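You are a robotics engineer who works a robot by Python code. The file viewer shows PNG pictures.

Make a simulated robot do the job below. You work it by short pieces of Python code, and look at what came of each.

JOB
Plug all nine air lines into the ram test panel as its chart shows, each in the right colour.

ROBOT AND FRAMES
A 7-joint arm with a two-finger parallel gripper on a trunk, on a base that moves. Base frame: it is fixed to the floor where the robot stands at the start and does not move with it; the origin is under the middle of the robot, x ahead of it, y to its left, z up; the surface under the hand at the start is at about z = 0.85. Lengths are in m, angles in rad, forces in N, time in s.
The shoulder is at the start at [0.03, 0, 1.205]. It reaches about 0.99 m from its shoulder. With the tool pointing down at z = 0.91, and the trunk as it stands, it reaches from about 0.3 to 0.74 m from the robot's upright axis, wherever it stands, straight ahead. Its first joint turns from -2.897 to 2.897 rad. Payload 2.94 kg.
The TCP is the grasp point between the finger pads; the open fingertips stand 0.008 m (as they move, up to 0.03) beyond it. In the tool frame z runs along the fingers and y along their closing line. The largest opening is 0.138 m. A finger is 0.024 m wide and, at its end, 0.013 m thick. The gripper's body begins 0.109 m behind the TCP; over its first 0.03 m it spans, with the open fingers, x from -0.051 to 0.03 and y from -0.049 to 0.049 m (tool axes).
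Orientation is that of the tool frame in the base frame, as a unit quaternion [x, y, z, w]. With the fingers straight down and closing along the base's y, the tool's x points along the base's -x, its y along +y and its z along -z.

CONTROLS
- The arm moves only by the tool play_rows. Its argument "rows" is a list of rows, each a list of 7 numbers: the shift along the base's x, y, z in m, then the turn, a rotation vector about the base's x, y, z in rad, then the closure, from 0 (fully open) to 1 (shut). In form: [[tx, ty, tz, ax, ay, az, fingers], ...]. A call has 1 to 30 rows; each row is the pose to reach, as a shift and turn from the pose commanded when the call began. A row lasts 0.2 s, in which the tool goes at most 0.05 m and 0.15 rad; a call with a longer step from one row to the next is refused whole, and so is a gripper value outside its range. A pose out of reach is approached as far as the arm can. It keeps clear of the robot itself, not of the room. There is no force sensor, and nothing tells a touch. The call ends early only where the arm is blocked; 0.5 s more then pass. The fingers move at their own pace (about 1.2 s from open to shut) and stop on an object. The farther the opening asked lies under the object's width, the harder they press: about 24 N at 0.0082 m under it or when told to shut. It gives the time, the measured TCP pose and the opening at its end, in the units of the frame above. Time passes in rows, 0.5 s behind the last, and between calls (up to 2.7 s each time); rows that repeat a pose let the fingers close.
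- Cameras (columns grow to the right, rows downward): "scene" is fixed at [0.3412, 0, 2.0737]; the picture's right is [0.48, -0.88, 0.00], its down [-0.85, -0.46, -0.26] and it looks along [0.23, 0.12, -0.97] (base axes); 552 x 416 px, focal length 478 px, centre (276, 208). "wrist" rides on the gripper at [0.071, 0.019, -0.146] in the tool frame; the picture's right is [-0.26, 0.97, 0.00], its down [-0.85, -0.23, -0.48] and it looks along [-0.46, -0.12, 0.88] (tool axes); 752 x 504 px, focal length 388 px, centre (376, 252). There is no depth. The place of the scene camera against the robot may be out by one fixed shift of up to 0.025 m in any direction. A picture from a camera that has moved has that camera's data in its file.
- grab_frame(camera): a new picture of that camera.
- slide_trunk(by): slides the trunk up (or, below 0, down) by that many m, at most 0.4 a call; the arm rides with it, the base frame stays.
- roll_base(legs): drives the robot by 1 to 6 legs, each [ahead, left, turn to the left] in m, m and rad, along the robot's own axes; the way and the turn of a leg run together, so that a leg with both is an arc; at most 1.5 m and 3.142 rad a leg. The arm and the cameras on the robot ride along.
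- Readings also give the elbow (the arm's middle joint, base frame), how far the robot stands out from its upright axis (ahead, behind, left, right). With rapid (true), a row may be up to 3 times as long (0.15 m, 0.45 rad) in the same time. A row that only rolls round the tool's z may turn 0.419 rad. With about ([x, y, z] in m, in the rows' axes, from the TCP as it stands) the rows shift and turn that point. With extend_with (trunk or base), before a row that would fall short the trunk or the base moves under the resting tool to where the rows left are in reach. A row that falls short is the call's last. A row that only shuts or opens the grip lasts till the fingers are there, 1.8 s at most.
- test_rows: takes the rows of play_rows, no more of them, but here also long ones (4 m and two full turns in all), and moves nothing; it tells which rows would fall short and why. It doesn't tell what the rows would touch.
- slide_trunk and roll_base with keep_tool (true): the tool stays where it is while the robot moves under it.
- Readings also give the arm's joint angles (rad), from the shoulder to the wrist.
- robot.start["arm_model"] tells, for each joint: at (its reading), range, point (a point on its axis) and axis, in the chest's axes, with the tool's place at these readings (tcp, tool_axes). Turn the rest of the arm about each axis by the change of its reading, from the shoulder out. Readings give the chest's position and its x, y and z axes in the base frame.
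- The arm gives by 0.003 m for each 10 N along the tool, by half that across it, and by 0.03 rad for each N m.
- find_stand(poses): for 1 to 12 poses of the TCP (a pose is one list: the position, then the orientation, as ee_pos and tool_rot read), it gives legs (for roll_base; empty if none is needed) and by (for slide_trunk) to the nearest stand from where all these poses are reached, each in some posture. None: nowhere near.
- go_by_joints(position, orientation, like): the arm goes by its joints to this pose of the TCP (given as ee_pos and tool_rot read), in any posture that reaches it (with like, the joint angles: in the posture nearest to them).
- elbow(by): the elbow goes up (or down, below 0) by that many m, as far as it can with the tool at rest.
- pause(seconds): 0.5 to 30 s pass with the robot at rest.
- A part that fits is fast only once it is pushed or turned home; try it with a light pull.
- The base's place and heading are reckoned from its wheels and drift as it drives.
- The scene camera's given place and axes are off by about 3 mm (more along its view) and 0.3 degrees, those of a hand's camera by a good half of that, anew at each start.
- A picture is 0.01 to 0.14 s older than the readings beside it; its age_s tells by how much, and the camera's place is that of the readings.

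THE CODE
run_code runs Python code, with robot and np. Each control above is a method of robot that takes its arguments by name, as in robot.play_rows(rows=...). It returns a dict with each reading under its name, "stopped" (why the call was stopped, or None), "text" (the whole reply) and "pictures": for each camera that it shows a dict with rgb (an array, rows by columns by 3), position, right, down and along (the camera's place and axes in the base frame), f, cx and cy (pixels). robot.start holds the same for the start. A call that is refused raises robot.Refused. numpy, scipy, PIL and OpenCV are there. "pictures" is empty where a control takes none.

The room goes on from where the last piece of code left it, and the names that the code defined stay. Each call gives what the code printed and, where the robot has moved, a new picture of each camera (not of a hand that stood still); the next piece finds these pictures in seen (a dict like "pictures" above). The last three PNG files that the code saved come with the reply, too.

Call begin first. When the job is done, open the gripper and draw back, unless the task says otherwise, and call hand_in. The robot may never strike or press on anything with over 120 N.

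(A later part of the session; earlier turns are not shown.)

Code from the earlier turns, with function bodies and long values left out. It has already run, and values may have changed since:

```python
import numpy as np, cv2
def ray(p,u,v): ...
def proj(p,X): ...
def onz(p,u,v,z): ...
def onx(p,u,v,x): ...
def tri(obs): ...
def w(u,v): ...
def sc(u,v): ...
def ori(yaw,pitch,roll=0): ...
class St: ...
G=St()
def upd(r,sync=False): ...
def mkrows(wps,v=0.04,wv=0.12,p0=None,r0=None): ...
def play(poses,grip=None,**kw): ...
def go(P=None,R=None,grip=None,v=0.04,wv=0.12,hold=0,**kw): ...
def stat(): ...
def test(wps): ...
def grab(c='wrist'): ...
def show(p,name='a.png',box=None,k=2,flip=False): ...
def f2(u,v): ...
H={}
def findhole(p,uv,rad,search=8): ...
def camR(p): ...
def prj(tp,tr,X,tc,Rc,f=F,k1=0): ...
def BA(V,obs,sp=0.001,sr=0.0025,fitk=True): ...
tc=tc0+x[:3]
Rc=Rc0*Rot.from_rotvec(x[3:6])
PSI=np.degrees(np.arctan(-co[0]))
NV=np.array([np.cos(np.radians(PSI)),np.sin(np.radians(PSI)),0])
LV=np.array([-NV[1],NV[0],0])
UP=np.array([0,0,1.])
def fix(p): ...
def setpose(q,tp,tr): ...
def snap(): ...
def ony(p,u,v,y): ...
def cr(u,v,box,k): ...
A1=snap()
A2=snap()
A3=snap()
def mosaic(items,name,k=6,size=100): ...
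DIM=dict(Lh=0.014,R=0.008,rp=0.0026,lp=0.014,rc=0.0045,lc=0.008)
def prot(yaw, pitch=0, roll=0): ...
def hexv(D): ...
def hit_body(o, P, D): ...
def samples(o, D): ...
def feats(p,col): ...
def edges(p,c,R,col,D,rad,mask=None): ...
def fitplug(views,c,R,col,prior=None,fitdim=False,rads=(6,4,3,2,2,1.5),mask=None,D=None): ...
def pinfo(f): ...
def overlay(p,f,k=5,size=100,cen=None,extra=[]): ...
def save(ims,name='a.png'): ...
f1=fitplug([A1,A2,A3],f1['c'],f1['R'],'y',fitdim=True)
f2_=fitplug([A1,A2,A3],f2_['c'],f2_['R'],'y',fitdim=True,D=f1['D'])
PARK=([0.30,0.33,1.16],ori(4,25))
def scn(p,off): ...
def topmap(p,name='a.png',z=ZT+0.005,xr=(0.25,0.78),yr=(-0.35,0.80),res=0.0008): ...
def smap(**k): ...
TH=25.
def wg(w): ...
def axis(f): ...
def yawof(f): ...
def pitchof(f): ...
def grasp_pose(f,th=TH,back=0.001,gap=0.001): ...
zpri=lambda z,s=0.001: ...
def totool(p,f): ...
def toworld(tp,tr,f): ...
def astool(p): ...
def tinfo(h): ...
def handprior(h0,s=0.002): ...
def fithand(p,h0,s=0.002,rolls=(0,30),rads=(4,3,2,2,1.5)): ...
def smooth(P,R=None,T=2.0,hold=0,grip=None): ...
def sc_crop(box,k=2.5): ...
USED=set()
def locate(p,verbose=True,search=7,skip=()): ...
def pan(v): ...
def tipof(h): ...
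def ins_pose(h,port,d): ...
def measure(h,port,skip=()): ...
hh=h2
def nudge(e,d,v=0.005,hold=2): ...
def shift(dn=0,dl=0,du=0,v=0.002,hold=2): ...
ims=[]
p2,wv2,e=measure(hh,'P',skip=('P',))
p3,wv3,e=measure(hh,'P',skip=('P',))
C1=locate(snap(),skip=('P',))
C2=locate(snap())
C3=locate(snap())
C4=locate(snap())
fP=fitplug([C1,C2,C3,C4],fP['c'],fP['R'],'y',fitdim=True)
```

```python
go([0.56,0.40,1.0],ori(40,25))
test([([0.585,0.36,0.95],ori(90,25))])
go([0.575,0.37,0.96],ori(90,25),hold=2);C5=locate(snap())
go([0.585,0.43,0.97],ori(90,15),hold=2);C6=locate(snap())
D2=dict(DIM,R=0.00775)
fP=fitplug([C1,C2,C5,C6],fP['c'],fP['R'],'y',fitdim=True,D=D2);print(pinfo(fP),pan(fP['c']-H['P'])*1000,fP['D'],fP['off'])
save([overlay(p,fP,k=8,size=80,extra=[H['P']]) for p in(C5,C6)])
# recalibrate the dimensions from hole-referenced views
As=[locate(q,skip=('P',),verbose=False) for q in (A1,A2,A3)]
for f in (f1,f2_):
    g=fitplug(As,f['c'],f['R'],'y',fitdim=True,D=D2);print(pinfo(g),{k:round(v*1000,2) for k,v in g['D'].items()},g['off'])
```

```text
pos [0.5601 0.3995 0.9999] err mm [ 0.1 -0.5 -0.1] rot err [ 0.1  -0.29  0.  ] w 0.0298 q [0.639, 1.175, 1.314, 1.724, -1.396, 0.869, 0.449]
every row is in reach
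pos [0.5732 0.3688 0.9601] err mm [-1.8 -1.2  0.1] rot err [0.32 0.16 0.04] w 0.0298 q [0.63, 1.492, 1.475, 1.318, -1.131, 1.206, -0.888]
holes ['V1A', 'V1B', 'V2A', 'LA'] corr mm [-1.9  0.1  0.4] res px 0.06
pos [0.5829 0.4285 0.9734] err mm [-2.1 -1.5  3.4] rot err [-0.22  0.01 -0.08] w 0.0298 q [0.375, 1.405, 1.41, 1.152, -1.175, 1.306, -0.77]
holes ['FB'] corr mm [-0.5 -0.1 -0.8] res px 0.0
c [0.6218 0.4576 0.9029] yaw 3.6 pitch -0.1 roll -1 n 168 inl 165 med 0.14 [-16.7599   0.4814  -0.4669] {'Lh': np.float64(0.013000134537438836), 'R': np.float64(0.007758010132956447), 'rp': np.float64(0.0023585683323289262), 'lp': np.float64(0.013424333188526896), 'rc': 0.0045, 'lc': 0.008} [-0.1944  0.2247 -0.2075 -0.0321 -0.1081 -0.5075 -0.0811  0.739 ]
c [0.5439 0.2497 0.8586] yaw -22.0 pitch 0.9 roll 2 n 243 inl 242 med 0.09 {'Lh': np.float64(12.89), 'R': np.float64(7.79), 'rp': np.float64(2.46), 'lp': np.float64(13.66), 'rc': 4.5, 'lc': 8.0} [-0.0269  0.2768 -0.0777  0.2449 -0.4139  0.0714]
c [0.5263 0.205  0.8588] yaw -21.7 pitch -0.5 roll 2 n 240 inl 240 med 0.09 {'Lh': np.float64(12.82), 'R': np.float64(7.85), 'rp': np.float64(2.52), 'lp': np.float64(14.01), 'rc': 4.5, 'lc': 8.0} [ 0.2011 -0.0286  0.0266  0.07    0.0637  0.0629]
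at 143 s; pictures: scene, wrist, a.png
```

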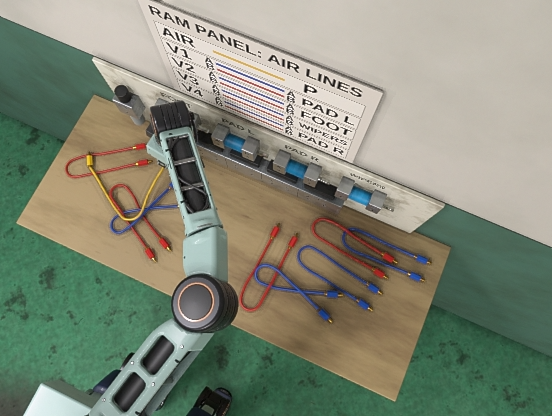

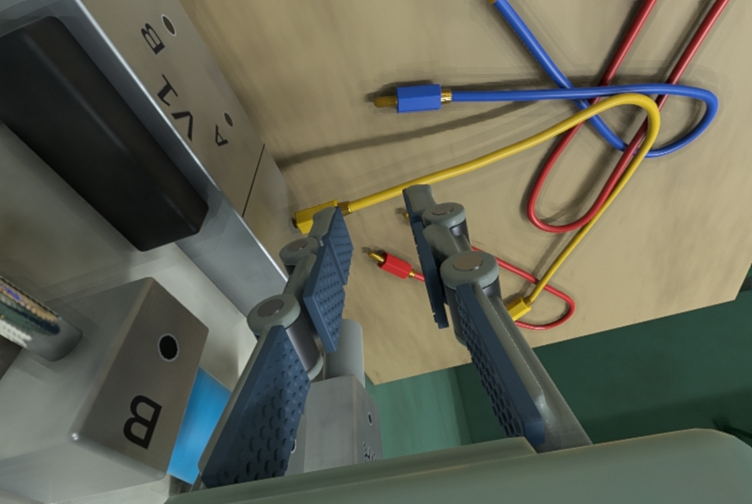

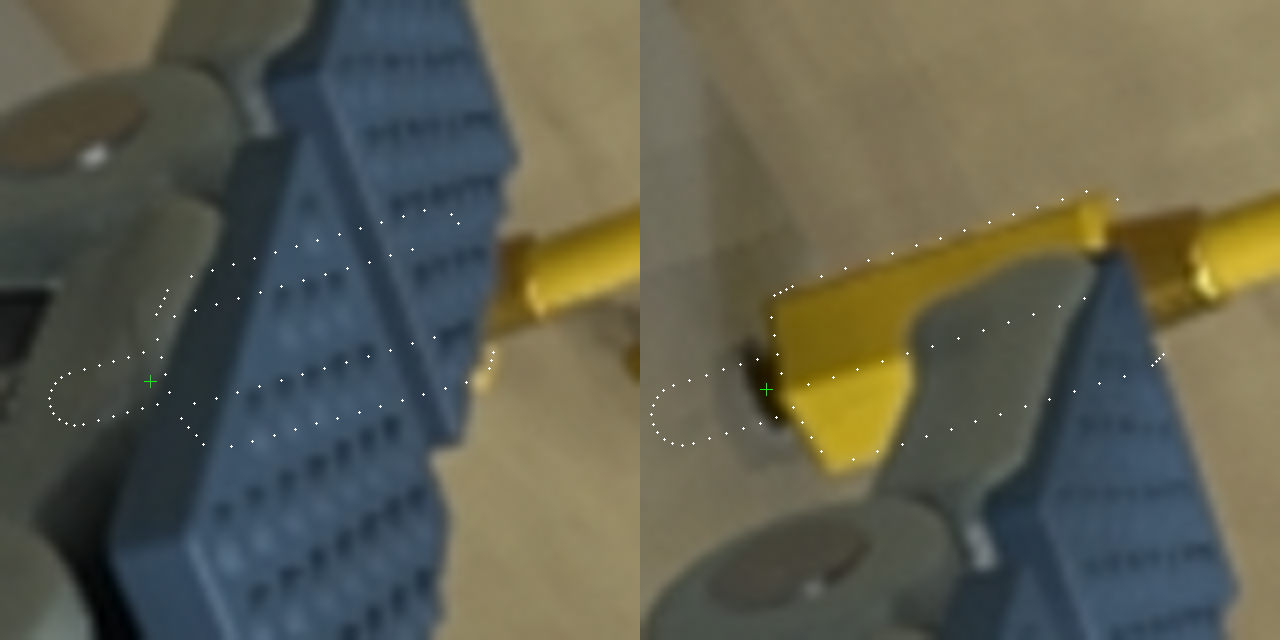

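```python
DIM.update(Lh=0.0129,R=0.0078,rp=0.0025,lp=0.0139);ZT=0.852;ZTIP=0.026
def tipof(h): return h['c']+0.0268*axis(h)
go([0.56,0.42,1.0],ori(40,25));
R=ori(PSI,25);cP=H['P']-0.0168*NV
P=cP-0.006*NV-R.apply([0,0,0.019])
go(P+R.apply([0,0,-0.04]),R,hold=2)
p=locate(snap());fq=fitplug([p],cP,fP['R'],'y');print(pinfo(fq),pan(fq['c']-H['P'])*1000)
go(P,R,v=0.01,hold=2);p=locate(snap());print((p['tp']-P)*1000)
go(G.cp+(P-p['tp']),hold=2)
go(grip=1,hold=2)
def onaxis(p,port,col,d0,R0_,rads=(3,2,2,1.5)):
    pr=lambda c,R_:np.r_[pan(c-H[port])[1:]/0.00005,pan(R_.apply([1,0,0]))[1:]/0.01]
    f=fitplug([p],H[port]+d0*NV,R0_,col,prior=pr,rads=rads);return f,pan(f['c']-H[port])[0]
p=locate(snap());fq,d=onaxis(p,'P','y',-0.0168,fP['R']);print('depth',d*1000,fq['inl'],pan(p['tp']-H['P'])*1000);ims=[overlay(p,fq,k=4)]
for dn in (0.004,0.003,0.002,-0.009):
    shift(dn=dn);p=locate(snap());fq,d=onaxis(p,'P','y',d,fq['R']);print('depth',d*1000,fq['inl'],pan(p['tp']-H['P'])*1000);stat()
    if dn in(0.002,-0.009): ims.append(overlay(p,fq,k=4))
save(ims)
```

```text
pos [0.5604 0.4192 0.9996] err mm [ 0.4 -0.8 -0.4] rot err [ 0.06 -0.04 -0.23] w 0.0298 q [0.588, 1.169, 1.304, 1.696, -1.389, 0.874, 0.475]
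pos [0.5911 0.4537 0.9573] err mm [ 0.1 -1.1  0.4] rot err [-0.28 -0.22 -0.35] w 0.0298 q [0.265, 1.164, 1.094, 1.525, -1.567, 0.988, 1.292]
holes ['AIR', 'V1A', 'V1B', 'V2A', 'V2B', 'FA'] corr mm [-1.1  0.4  0.2] res px 0.16000000000000003
c [0.6231 0.4574 0.9019] yaw 3.8 pitch 2.8 roll -2 n 50 inl 46 med 0.10 [-15.5246   0.1259  -1.5261]
pos [0.6092 0.4548 0.9217] err mm [ 1.4 -1.3  1.1] rot err [-0.24 -0.22  0.01] w 0.0298 q [0.234, 1.246, 1.058, 1.449, -1.613, 0.956, 1.274]
holes ['V1A', 'V1B', 'V2A', 'V2B'] corr mm [-0.7 -0.5  0.2] res px 0.04000000000000001
[-0.5386 -0.6155  0.6364]
pos [0.6091 0.4556 0.9205] err mm [ 0.7 -1.1  0.5] rot err [-0.24 -0.22  0.01] w 0.0298 q [0.232, 1.25, 1.056, 1.443, -1.614, 0.955, 1.272]
pos [0.609  0.4557 0.9204] err mm [ 0.6 -1.   0.4] rot err [-0.13 -0.21  0.03] w 0.0159 q [0.232, 1.25, 1.056, 1.445, -1.614, 0.955, 1.272]
holes ['V1A', 'V1B', 'V2A', 'V2B'] corr mm [-0.3  0.3  0.6] res px 0.04000000000000001
depth -15.942965550474717 31 [-30.6943  -0.1435  16.8484]
holes ['V1A', 'V1B', 'V2A', 'V2B'] corr mm [-0.4 -0.2 -0. ] res px 0.06
depth -15.68723608531027 31 [-30.8765   0.09    17.2629]
pos [0.6091 0.4559 0.9206] err mm [-3.3 -1.1  0.6] rot err [-0.31  0.03 -0.24] w 0.0159 q [0.229, 1.251, 1.056, 1.435, -1.606, 0.96, 1.264]
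holes ['V1A', 'V1B', 'V2A'] corr mm [-1.  -0.6  0.6] res px 0.04000000000000001
depth -13.604861649807921 29 [-28.0682   0.0334  17.1835]
pos [0.6117 0.456  0.9196] err mm [-3.6 -1.2 -0.4] rot err [-0.32  0.37 -0.24] w 0.0159 q [0.225, 1.257, 1.056, 1.419, -1.597, 0.962, 1.248]
holes ['V1A', 'V1B', 'V2A'] corr mm [-0.6  0.2  1. ] res px 0.06
depth -12.137171385226486 27 [-26.4786   0.032   17.0303]
pos [0.613  0.4562 0.9201] err mm [-4.3 -1.2  0.1] rot err [-0.32  0.37 -0.24] w 0.0159 q [0.222, 1.258, 1.056, 1.41, -1.593, 0.962, 1.244]
holes ['V1A', 'V1B', 'V2A'] corr mm [-0.8 -1.  -0.9] res px 0.04000000000000001
depth -11.896062905430913 37 [-26.6271  -0.0619  16.4229]
pos [0.6127 0.456  0.9196] err mm [ 4.3 -0.7 -0.4] rot err [-0.2  -0.55 -0.11] w 0.0159 q [0.227, 1.246, 1.047, 1.438, -1.614, 0.946, 1.274]
at 155 s; pictures: scene, wrist, a.png
```

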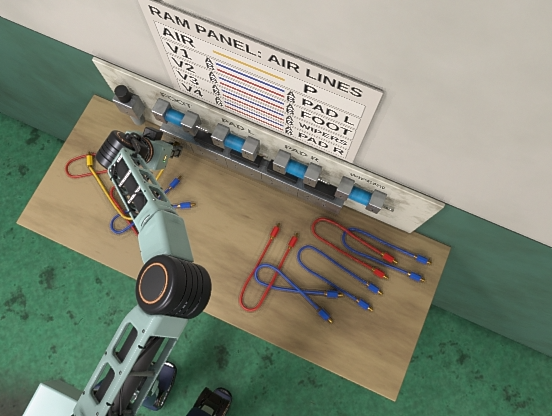

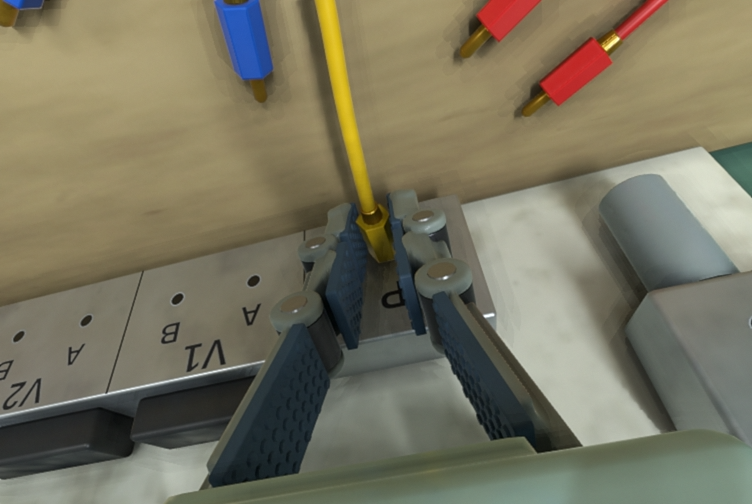

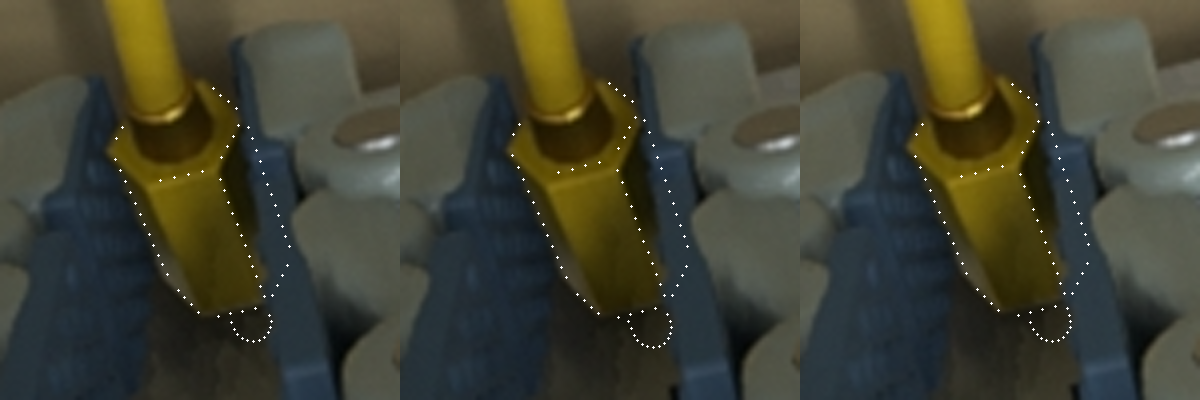

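```python
for dn in (0.009,0.002,0.002,-0.009):
    shift(dn=dn);p=locate(snap());fq,d=onaxis(p,'P','y',d,fq['R']);print('depth',d*1000,fq['inl'],pan(p['tp']-H['P'])*1000);stat()
go(grip=wg(0.030),hold=2)
p=locate(snap());fq,d=onaxis(p,'P','y',d,fq['R']);print('released depth',d*1000,fq['inl']);ims=[overlay(p,fq,k=4)]
go(G.cp+G.cr.apply([0,0,-0.05]),v=0.015,hold=1);p=locate(snap());fq,d=onaxis(p,'P','y',d,fq['R']);print('released depth',d*1000,fq['inl']);ims.append(overlay(p,fq,k=4))
go([0.56,0.42,1.0],ori(40,25));go([0.58,0.47,0.98],ori(90,15),hold=2);p=locate(snap());fq,d=onaxis(p,'P','y',d,fq['R']);print('released depth',d*1000,fq['inl']);ims.append(overlay(p,fq,k=8,size=50))
save(ims)
```

```text
holes ['V1A', 'V1B', 'V2A'] corr mm [-0.4  0.2 -0.2] res px 0.06
depth -11.648510287993398 33 [-26.0641  -0.1346  16.6203]
pos [0.613  0.4561 0.9201] err mm [-4.3 -1.3  0.1] rot err [-0.21  0.26 -0.22] w 0.0159 q [0.22, 1.255, 1.049, 1.412, -1.588, 0.956, 1.243]
holes ['V1A', 'V1B', 'V2A'] corr mm [-0.4  0.2  0.2] res px 0.06
depth -11.601781820103122 35 [-26.1421  -0.014   16.8662]
pos [0.6131 0.4562 0.9202] err mm [-6.2 -1.3  0.2] rot err [-0.32  0.25 -0.24] w 0.0159 q [0.218, 1.257, 1.049, 1.405, -1.583, 0.958, 1.237]
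holes ['V1A', 'V1B', 'V2A'] corr mm [-2.   0.1 -0.1] res px 0.08000000000000002
depth -11.531845125993959 37 [-25.8804   0.0456  16.8181]
pos [0.6131 0.4563 0.9202] err mm [-8.2 -1.4  0.2] rot err [-0.53  0.72 -0.4 ] w 0.0159 q [0.213, 1.258, 1.049, 1.398, -1.578, 0.963, 1.232]
holes ['V1A', 'V1B', 'V2A'] corr mm [-0.6  0.2  0.8] res px 0.08000000000000002
depth -11.791162803375215 34 [-26.4235  -0.0352  16.6409]
pos [0.6129 0.4561 0.9197] err mm [ 0.5 -0.9 -0.3] rot err [-0.18 -0.33 -0.22] w 0.0159 q [0.23, 1.257, 1.061, 1.429, -1.616, 0.958, 1.264]
pos [0.6127 0.4558 0.9204] err mm [ 0.3 -1.2  0.4] rot err [-0.18 -0.33 -0.22] w 0.0296 q [0.232, 1.257, 1.059, 1.433, -1.618, 0.956, 1.265]
holes ['V1A', 'V1B', 'V2A'] corr mm [-0.9 -0.1  0.5] res px 0.08000000000000002
released depth -12.970559922547992 33
pos [0.5915 0.4544 0.9663] err mm [ 0.2 -1.   1. ] rot err [-0.21 -0.33 -0.11] w 0.0296 q [0.267, 1.152, 1.1, 1.527, -1.553, 0.991, 1.283]
holes ['AIR', 'V1A', 'V1B', 'V2A', 'V2B', 'FA', 'LA'] corr mm [-0.6 -1.2 -0.5] res px 0.1
released depth -13.251453169797976 52
pos [0.5596 0.4193 1.0003] err mm [-0.4 -0.7  0.3] rot err [ 0.25  0.03 -0.08] w 0.0296 q [0.59, 1.164, 1.302, 1.7, -1.384, 0.871, 0.471]
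pos [0.5797 0.4687 0.9789] err mm [-0.3 -1.3 -1.1] rot err [0.11 0.3  0.2 ] w 0.0296 q [0.293, 1.393, 1.396, 1.105, -1.154, 1.302, -0.742]
holes ['FB'] corr mm [-0.5 -0.2 -0.7] res px 0.0
released depth -11.912976148946274 31
at 166 s; pictures: scene, wrist, a.png
```

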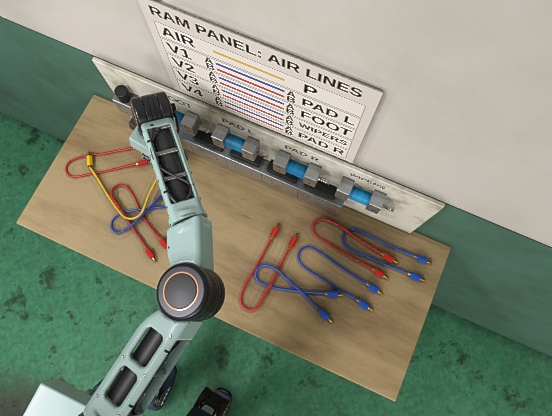

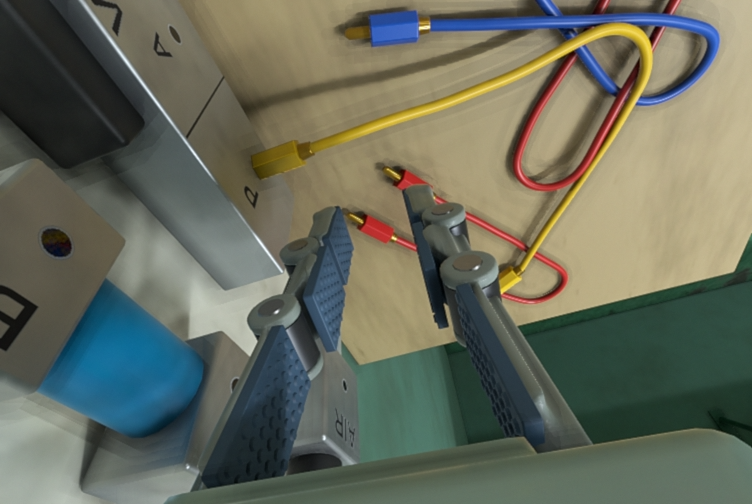

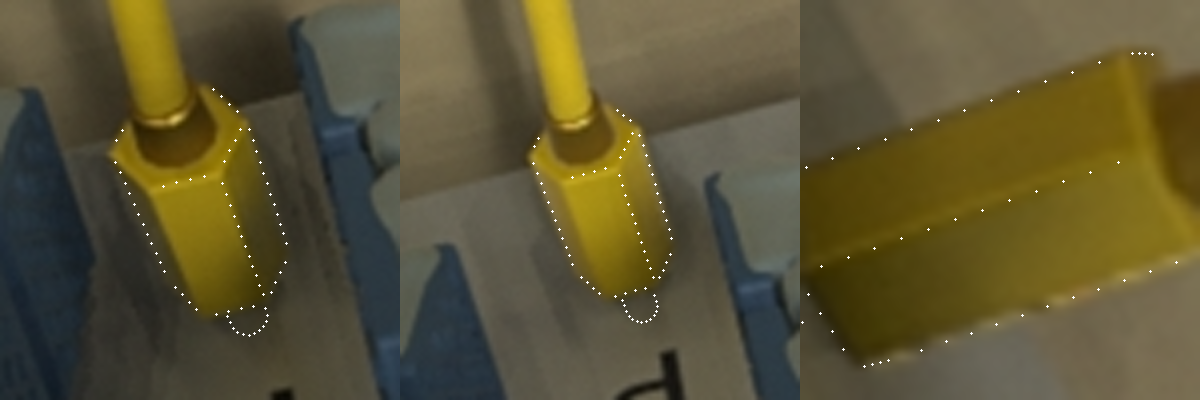

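```python
go([0.52,0.42,1.06],ori(40,20))
go([0.47,0.50,1.12],ori(4,0),hold=2);Wm=locate(snap());show(Wm,'b.png',flip=True)
go(*PARK);_=smap()
```

```text
pos [0.5195 0.4193 1.0602] err mm [-0.5 -0.7  0.2] rot err [ 0.03 -0.22  0.02] w 0.0296 q [0.611, 1.054, 1.403, 1.731, -1.232, 1.026, 0.459]
pos [0.4701 0.4982 1.1194] err mm [ 0.1 -1.8 -0.6] rot err [-0.11 -0.12 -0.1 ] w 0.0296 q [0.168, 0.976, 1.272, 1.286, -0.922, 1.496, 1.011]
holes ['FA'] corr mm [ 0.4 -0.4  0.4] res px 0.020000000000000004
pos [0.3004 0.3268 1.159 ] err mm [ 0.4 -3.2 -1. ] rot err [-0.13 -0.44 -0.16] w 0.0296 q [1.353, 0.689, 2.199, 2.421, -1.04, 1.105, 1.381]
at 171 s; pictures: scene, wrist, b.png, a.png
```

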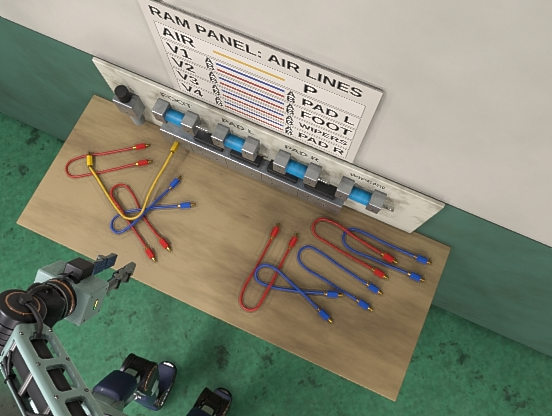

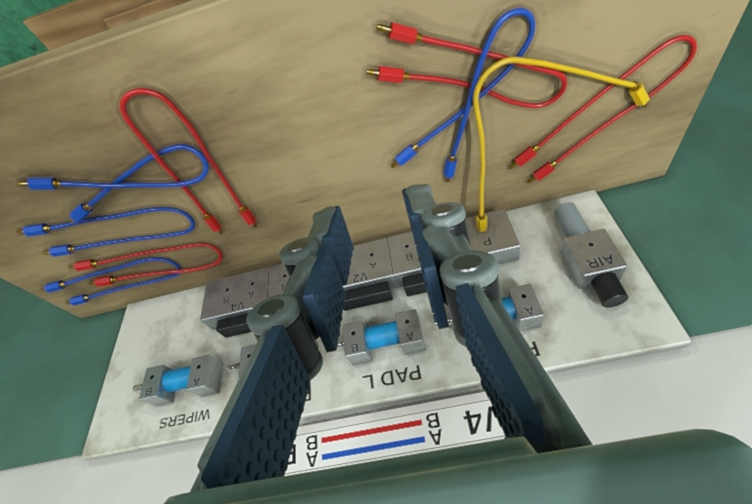

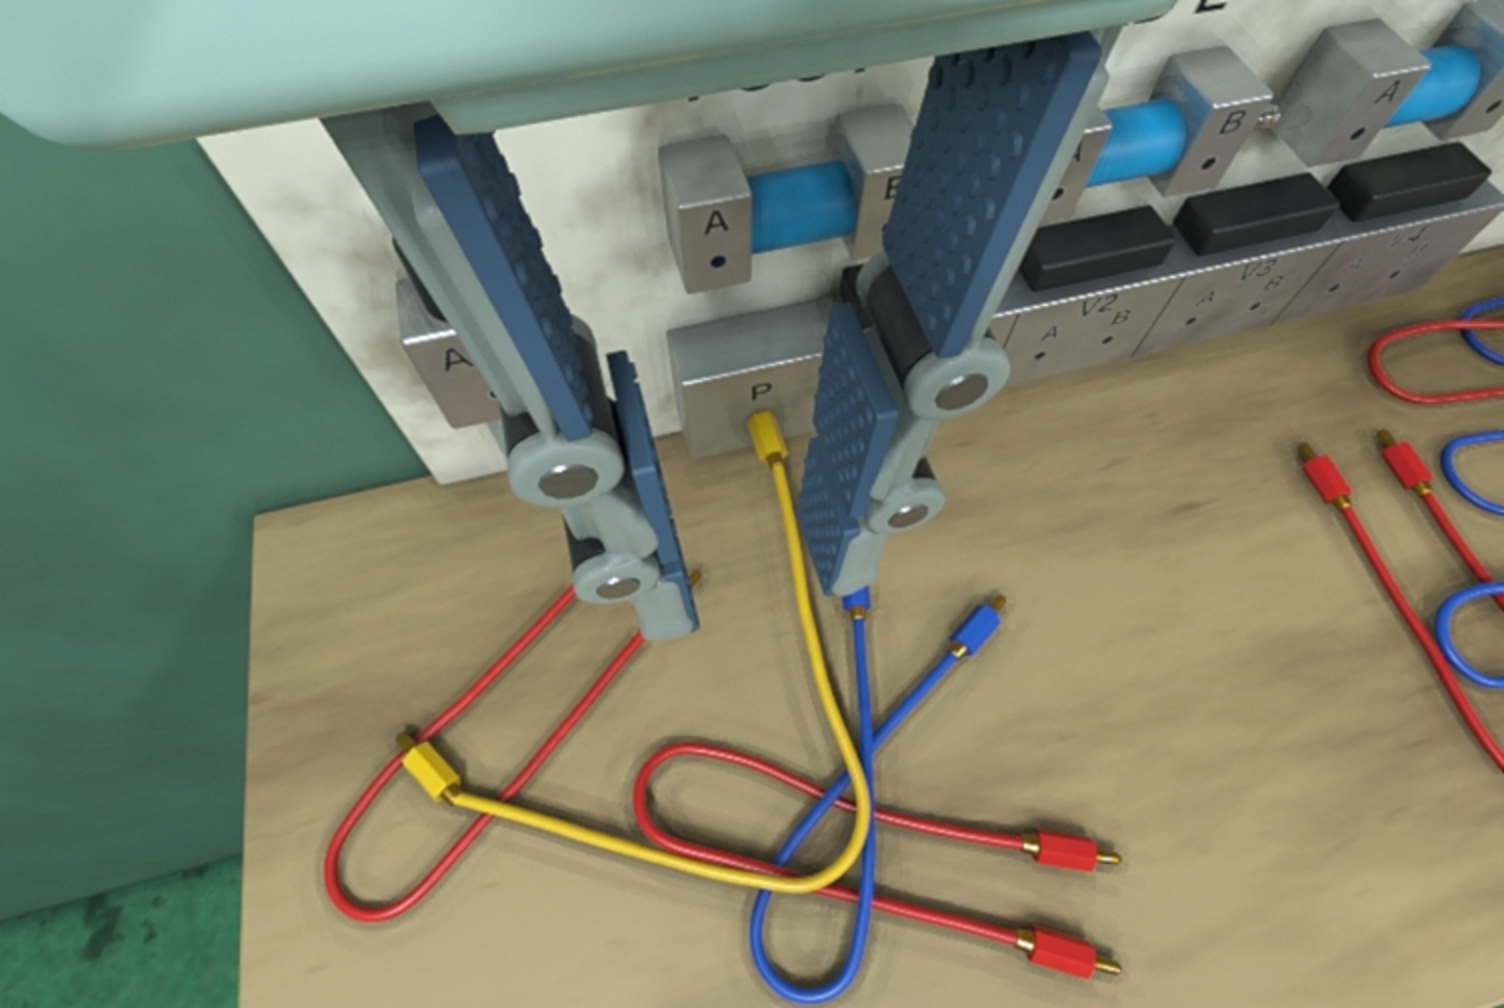

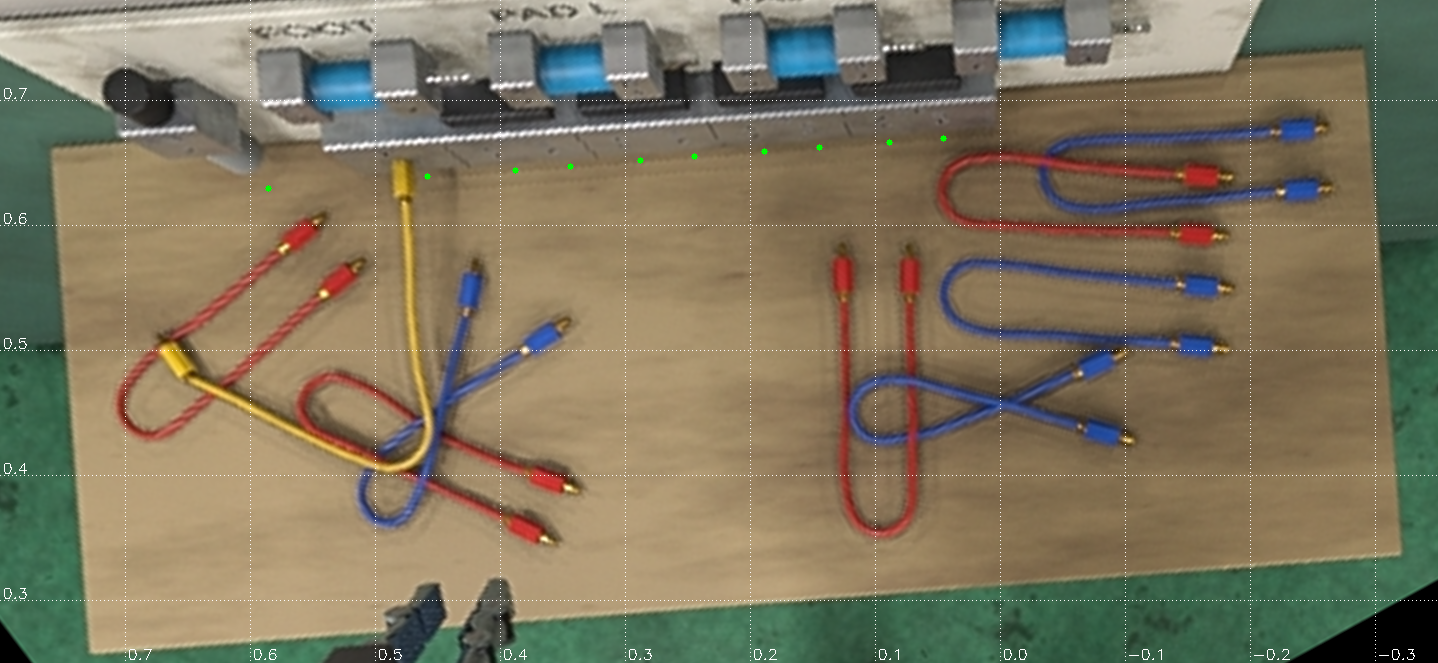

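```python
def blob(p,c,col):
    f=feats(p,col)['sil'];im=p['rgb'].astype(np.float32)
    m=(f>{'y':85,'r':60,'b':55}[col])
    if col=='y': m&=(im[...,2]<0.42*im[...,0])&(im[...,1]>0.6*im[...,0])
    if col=='r': m&=(im[...,1]<0.5*im[...,0])
    if col=='b': m&=(im[...,1]<0.62*im[...,2])
    z=(c-p['position'])@p['along'];px=p['f']/z
    dt=cv2.distanceTransform(m.astype(np.uint8),cv2.DIST_L2,5)
    n,lab,st,cen=cv2.connectedComponentsWithStats((dt>0.0052*px).astype(np.uint8))
    if n<2: return None
    uv=proj(p,c);j=1+np.argmin(np.linalg.norm(cen[1:]-uv,axis=1))
    if np.linalg.norm(cen[j]-uv)>0.03*px: return None
    return cen[j]
def multifit(views,c,yaw,col,pits=(0,),yaws=(0,),rolls=(0,30),prior=None):
    b=[blob(p,c,col) for p in views];ob=[(p,*u) for p,u in zip(views,b) if u is not None]
    if len(ob)>1: c=tri(ob)[0]
    elif len(ob)==1: c=onz(*ob[0],c[2])
    else: print('no blob')
    best=None
    for dy in yaws:
        for pi in pits:
            for ro in rolls:
                f=fitplug(views,c,prot(yaw+dy,pi,ro),col,rads=(5,3,2,1.5),prior=prior)
                if best is None or f['inl']>best['inl']: best=f
    return best
def view_pose(c,yaw,th=20,h=0.09):
    R=ori(yaw,th);cam_dir=R.apply(Rc.apply([0,-0.42,1]));cam_dir/=np.linalg.norm(cam_dir)
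    cam0=R.apply(tc);t=(-(h+cam0[2]))/cam_dir[2]
    return np.array(c)-(cam0+t*cam_dir),R
def seek(c,yaw,col,dy=-40,h=0.10,h1=None,th=20,**k):
    c=np.array(c,float);vs=[]
    for y_,h_ in ((yaw+dy,h1 or h),(yaw,h)):
        P,R=view_pose(c,y_,th,h_)
        if np.linalg.norm((P-G.cp)[:2])>0.08 and G.cp[2]>P[2]+0.03: go([P[0],P[1],G.cp[2]],R)
        go(P,R,hold=2);vs.append(locate(snap(),verbose=False))
    f=multifit(vs,c,yaw,col,**k);print(pinfo(f),f['off'],[v['nh'] for v in vs])
    save([overlay(v,f,k=4,size=130) for v in vs]);f['vs']=vs
    return f
go(grip=wg(0.032))
print(view_pose([0.493,0.66,0.865],35)[0])
fy=seek([0.49,0.655,0.865],35,'y',dy=-40,pits=(0,-20,20),yaws=(0,))
```

```text
pos [0.2992 0.3279 1.1613] err mm [-0.8 -2.1  1.3] rot err [-0.11 -0.43 -0.27] w 0.0316 q [1.349, 0.688, 2.197, 2.417, -1.038, 1.108, 1.379]
[0.5185 0.6613 0.955 ]
pos [0.506  0.6395 1.1591] err mm [ 0.3 -0.8 -0.9] rot err [-0.24  0.29 -0.17] w 0.0316 q [-0.312, 0.969, 1.023, 0.93, -1.108, 1.459, 1.25]
pos [0.5069 0.64   0.9653] err mm [ 1.2 -0.3  0.3] rot err [-0.03 -0.17 -0.12] w 0.0316 q [-0.274, 1.168, 0.92, 1.166, -1.276, 1.152, 1.484]
pos [0.5118 0.6536 0.9645] err mm [ 0.3 -0.2 -0.5] rot err [-0.22 -0.12 -0.05] w 0.0316 q [-0.108, 1.196, 1.051, 1.272, -1.288, 0.965, 0.77]
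c [0.4921 0.6545 0.8601] yaw 37.5 pitch 0.6 roll -15 n 164 inl 160 med 0.13 [ 0.3403 -0.134  -0.2025 -0.0401] [3, 1]
at 178 s; pictures: scene, wrist, a.png
```

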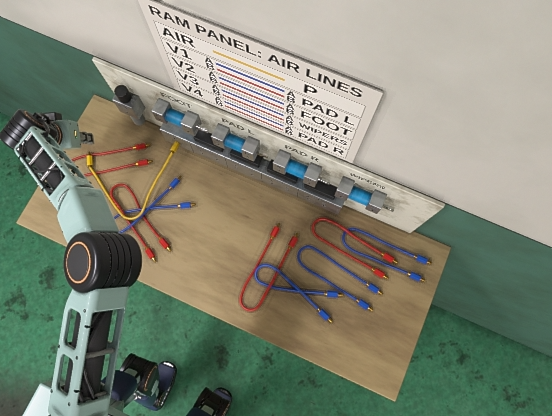

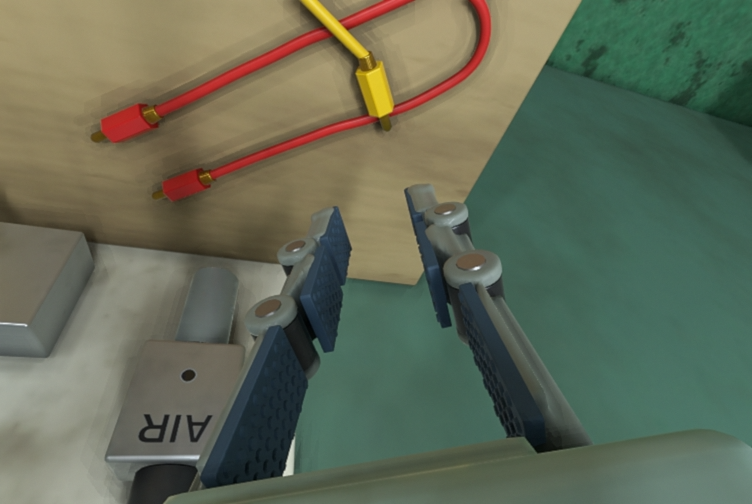

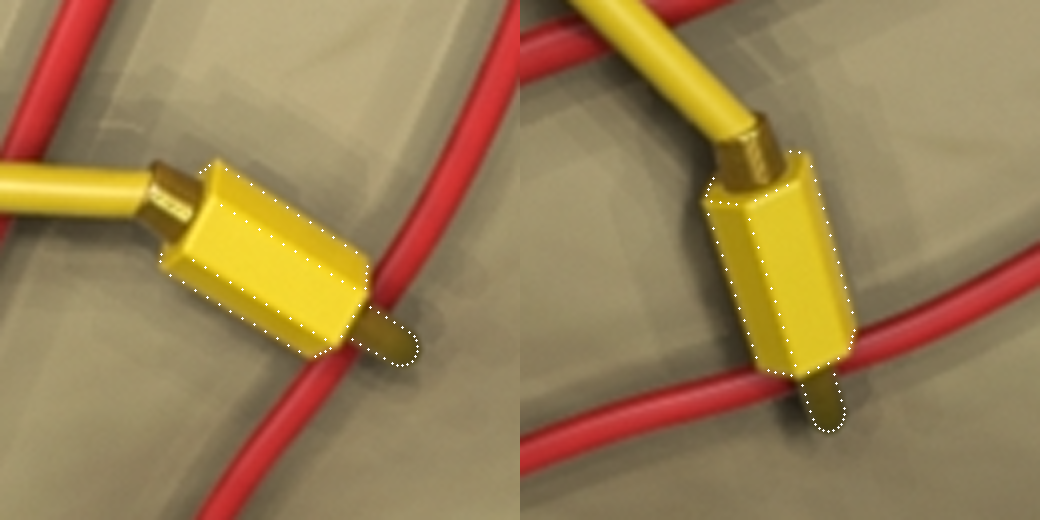

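```python
def pick(f,th=TH,back=0.002,gap=0.0005,lift=0.03,opn=0.032):
    col=f['col']
    P,R=grasp_pose(f,th,back,gap)
    if abs(G.grip-wg(opn))>0.01: go(grip=wg(opn))
    go(P+R.apply([0,0,-0.02]),R,v=0.025,hold=2);p=locate(snap(),verbose=False)
    g=fitplug([p],f['c'],f['R'],col,prior=zpri(f['c'][2],0.0005));print('near',pinfo(g))
    if g['inl']<30 or np.linalg.norm(g['c']-f['c'])>0.008: print('BAD near fit');save([overlay(p,g)]);return None
    P,R=grasp_pose(g,th,back,gap);corr=np.clip(G.cp-p['tp'],-0.002,0.002)
    go(P+corr,R,v=0.006,hold=2);p1=locate(snap(),verbose=False)
    g=fitplug([p1],g['c'],g['R'],col,prior=zpri(f['c'][2],0.0005),rads=(4,3,2,1.5));h0=totool(p1,g);print('open',tinfo(h0))
    go(grip=1.0,hold=2);p2=snap();h1=fithand(p2,h0,s=0.0004);print('shut',tinfo(h1),'w',G.last['gripper_width'])
    go(G.cp+[0,0,lift],v=0.012,hold=1);p3=snap();h2=fithand(p3,h1,s=0.0004,rolls=(0,),rads=(3,2,1.5));print('lift',tinfo(h2),'w',G.last['gripper_width'])
    save([overlay(p1,g,k=4),overlay(h1['q'],h1,k=4),overlay(h2['q'],h2,k=4)]);h2['h0']=h0;h2['h1']=h1
    return h2
def handprior(h0,s=0.002):
    u=h0['c']-tc;u/=np.linalg.norm(u)
    return lambda c,R_:np.r_[(c-h0['c'])@u/(s/4),(c-h0['c'])[[0,2]]/0.003,c[1]/0.0005,R_.apply([1,0,0])[1]/0.01]
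hh=pick(fy)
```

```text
pos [0.4759 0.6401 0.9007] err mm [ 0.2 -1.8  1.5] rot err [-0.22 -0.14  0.05] w 0.0316 q [-0.066, 1.185, 0.944, 1.552, -1.566, 0.733, 1.079]
no holes
near c [0.4921 0.6546 0.8615] yaw 37.4 pitch 0.6 roll -12 n 72 inl 69 med 0.18
pos [0.4836 0.6473 0.8823] err mm [-0.8 -1.5  3.2] rot err [-0.2  -0.01  0.37] w 0.0316 q [-0.093, 1.232, 0.922, 1.489, -1.569, 0.719, 1.054]
no holes
open tool c [-1.3378  0.6139 23.9529] tilt 26.1 side -0.2 tip [-25.585    0.522   35.8301] n 71 inl 71 med 0.13
pos [0.4859 0.6479 0.8818] err mm [ 1.5 -0.9  2.7] rot err [ 0.17 -0.09 -0.06] w 0.0156 q [-0.094, 1.232, 0.92, 1.489, -1.574, 0.714, 1.066]
shut tool c [-1.2078 -0.0192 23.9536] tilt 24.9 side 1.3 tip [-25.6822   0.6032  35.3385] n 63 inl 58 med 0.24 w 0.0156
pos [0.4837 0.6478 0.9106] err mm [-0.7 -1.   1.5] rot err [-0.03  0.08  0.04] w 0.0156 q [-0.079, 1.182, 0.948, 1.506, -1.513, 0.742, 1.026]
lift tool c [-1.348   0.0688 23.8997] tilt 25.8 side 1.2 tip [-25.6598   0.6546  35.6298] n 58 inl 55 med 0.18 w 0.0156
at 183 s; pictures: scene, wrist, a.png
```

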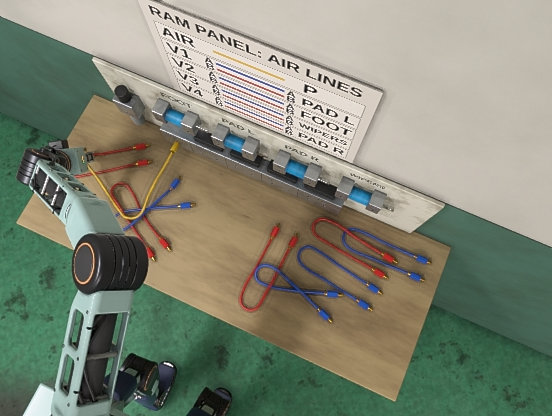

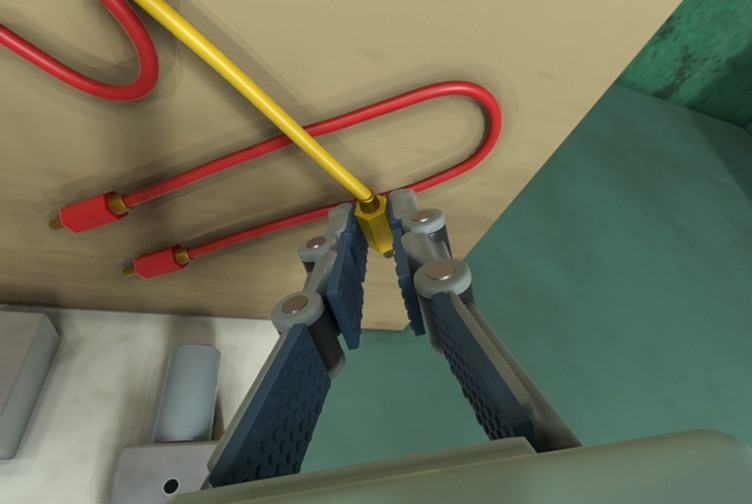

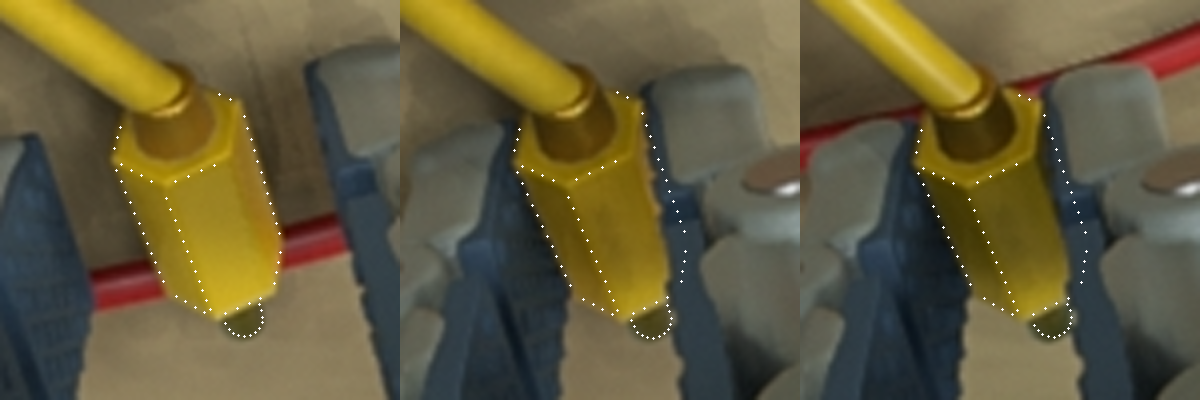

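```python
def measure(h,port,skip=(),quiet=False):
    p=locate(snap(),skip=(port,)+tuple(skip),verbose=False);wv=toworld(p['tp'],p['tr'],h);e=pan(tipof(wv)-H[port])
    if not quiet: print(f'{port}: tip',(e*1000).round(1),'yaw',round(yawof(wv)-PSI,1),'pitch',round(pitchof(wv),1),'nh',p['nh'],'lag',(pan(G.cp-G.pos)*1000).round(1))
    return p,wv,e
def align(h,port):
    P,R=ins_pose(h,port,-0.018);ps=mkrows([(P,R)],0.015,0.08);play(ps+[ps[-1]]*3)
    p0,wv0,e=measure(h,port)
    nudge(e,-0.004);p1,wv1,e=measure(h,port)
    for i in range(2):
        if np.abs(e[1:]).max()>0.0006: nudge(e,-0.004);p1,wv1,e=measure(h,port)
    G.ims=[overlay(p1,wv1,k=4,extra=[H[port]])];return e
def seat(h,port,e):
    nudge(e,0.006,v=0.002);p,wv,e2=measure(h,port);G.ims.append(overlay(p,wv,k=4,extra=[H[port]]))
    if e2[0]<0.0035 or np.abs(e2[1:]).max()>0.004:
        print('NOT ENTERED');save(G.ims);return False
    # follow the hole sideways, then push home
    shift(dn=0.011,dl=0.7*e2[1],du=0.7*e2[2],v=0.002,hold=2);p,wv,e3=measure(h,port)
    shift(dn=0.004,v=0.002,hold=2);p,wv,e4=measure(h,port)
    tot=0.021
    while e4[0]-e3[0]>0.0008 and tot<0.026:
        e3=e4;shift(dn=0.002,v=0.002,hold=2);tot+=0.002;p,wv,e4=measure(h,port)
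    G.ims.append(overlay(p,wv,k=4,extra=[H[port]]))
    lag=tot-e4[0]
    shift(dn=-lag-0.002,v=0.004,hold=2);p,wv,e5=measure(h,port)   # light pull
    shift(dn=0.002,hold=1);G.wv=wv
    save(G.ims);return True
def release(port,col,opn=0.028,back=0.05):
    go(grip=wg(opn),hold=2);USED.add(port)
    ps=mkrows([(G.cp+G.cr.apply([0,0,-back]),G.cr)],0.015);play(ps+[ps[-1]]*2)
    p=locate(snap(),verbose=False);f,d=onaxis(p,port,col,-0.0135,G.wv['R']);print(port,'body centre from face',round(d*1000,1),'(flush = -13) inl',f['inl'],'nh',p['nh'])
    G.ims.append(overlay(p,f,k=4));save(G.ims);return d
P,R=ins_pose(hh,'AIR',-0.06)
smooth([0.50,0.62,0.99],ori(20,25),T=1.5);smooth(P,R,T=1.5)
e=align(hh,'AIR');ok=seat(hh,'AIR',e)
```

```text
pos [0.5004 0.6164 0.9896] err mm [ 0.4 -3.6 -0.4] rot err [-0.08 -0.01  0.05] w 0.0156 q [-0.059, 1.049, 1.004, 1.496, -1.396, 0.929, 1.216]
pos [0.5298 0.5768 0.9949] err mm [-0.9 -1.1  0.6] rot err [ 0.09 -0.03  0.16] w 0.0156 q [-0.073, 1.019, 0.93, 1.452, -1.368, 0.993, 1.442]
AIR: tip [-19.3  -1.5  -0.1] yaw 0.2 pitch 0.1 nh 4 lag [-0.3  1.3  0.8]
AIR: tip [-3.9  0.5 -0.4] yaw 0.1 pitch 0.0 nh 4 lag [-0.5  1.   0.2]
AIR: tip [4.4 0.9 1.7] yaw 0.3 pitch 0.0 nh 4 lag [ 2.  -0.1 -2. ]
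AIR: tip [10.5  1.   1.6] yaw 0.0 pitch -0.7 nh 3 lag [ 5.7  0.7 -1.6]
AIR: tip [14.6  0.8  1.6] yaw 0.1 pitch -0.8 nh 3 lag [ 6.6  1.  -0.2]
AIR: tip [14.3  1.   1.6] yaw 0.2 pitch -1.0 nh 3 lag [ 8.5  1.  -0.3]
AIR: tip [14.4  0.8  1.7] yaw 0.2 pitch 0.1 nh 3 lag [-1.7  1.1  0.3]
at 198 s; pictures: scene, wrist, a.png
```

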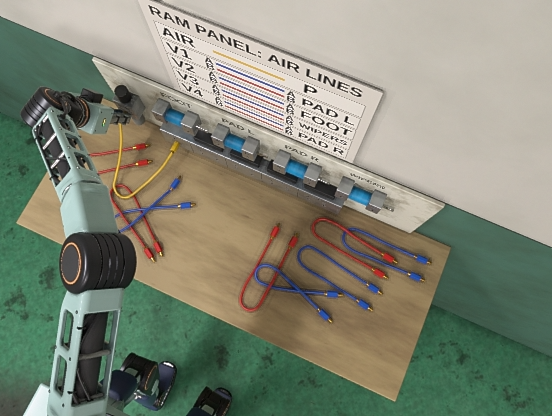

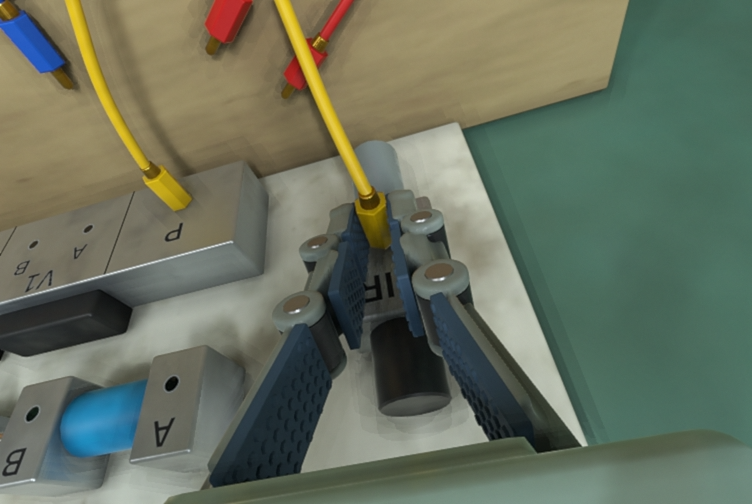

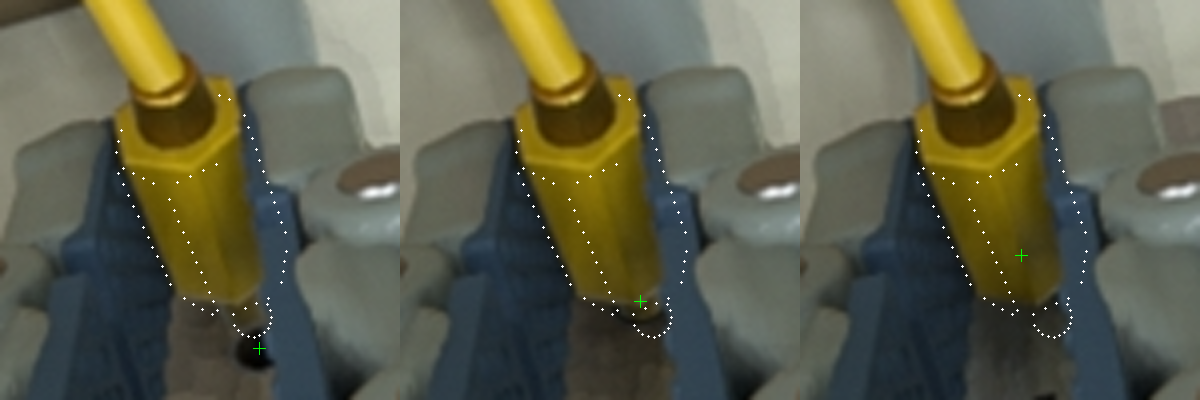

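```python
release('AIR','y')
go([0.50,0.52,1.08],ori(-10,10),hold=2);Wm=locate(snap());show(Wm,'b.png',flip=True,k=1.5)
```

```text
pos [0.6057 0.5841 0.9957] err mm [-0.2 -1.1 -0.3] rot err [ 0.01 -0.15  0.02] w 0.028 q [-0.129, 1.157, 0.935, 1.107, -1.323, 1.051, 1.189]
AIR body centre from face -13.7 (flush = -13) inl 52 nh 3
pos [0.5008 0.5209 1.0799] err mm [ 0.8  0.9 -0.1] rot err [ 0.14 -0.27  0.22] w 0.028 q [0.07, 0.942, 1.107, 1.339, -1.014, 1.3, 1.321]
holes ['FA'] corr mm [-0.6 -1.2 -0.2] res px 0.04000000000000001
at 201 s; pictures: scene, wrist, a.png, b.png
```

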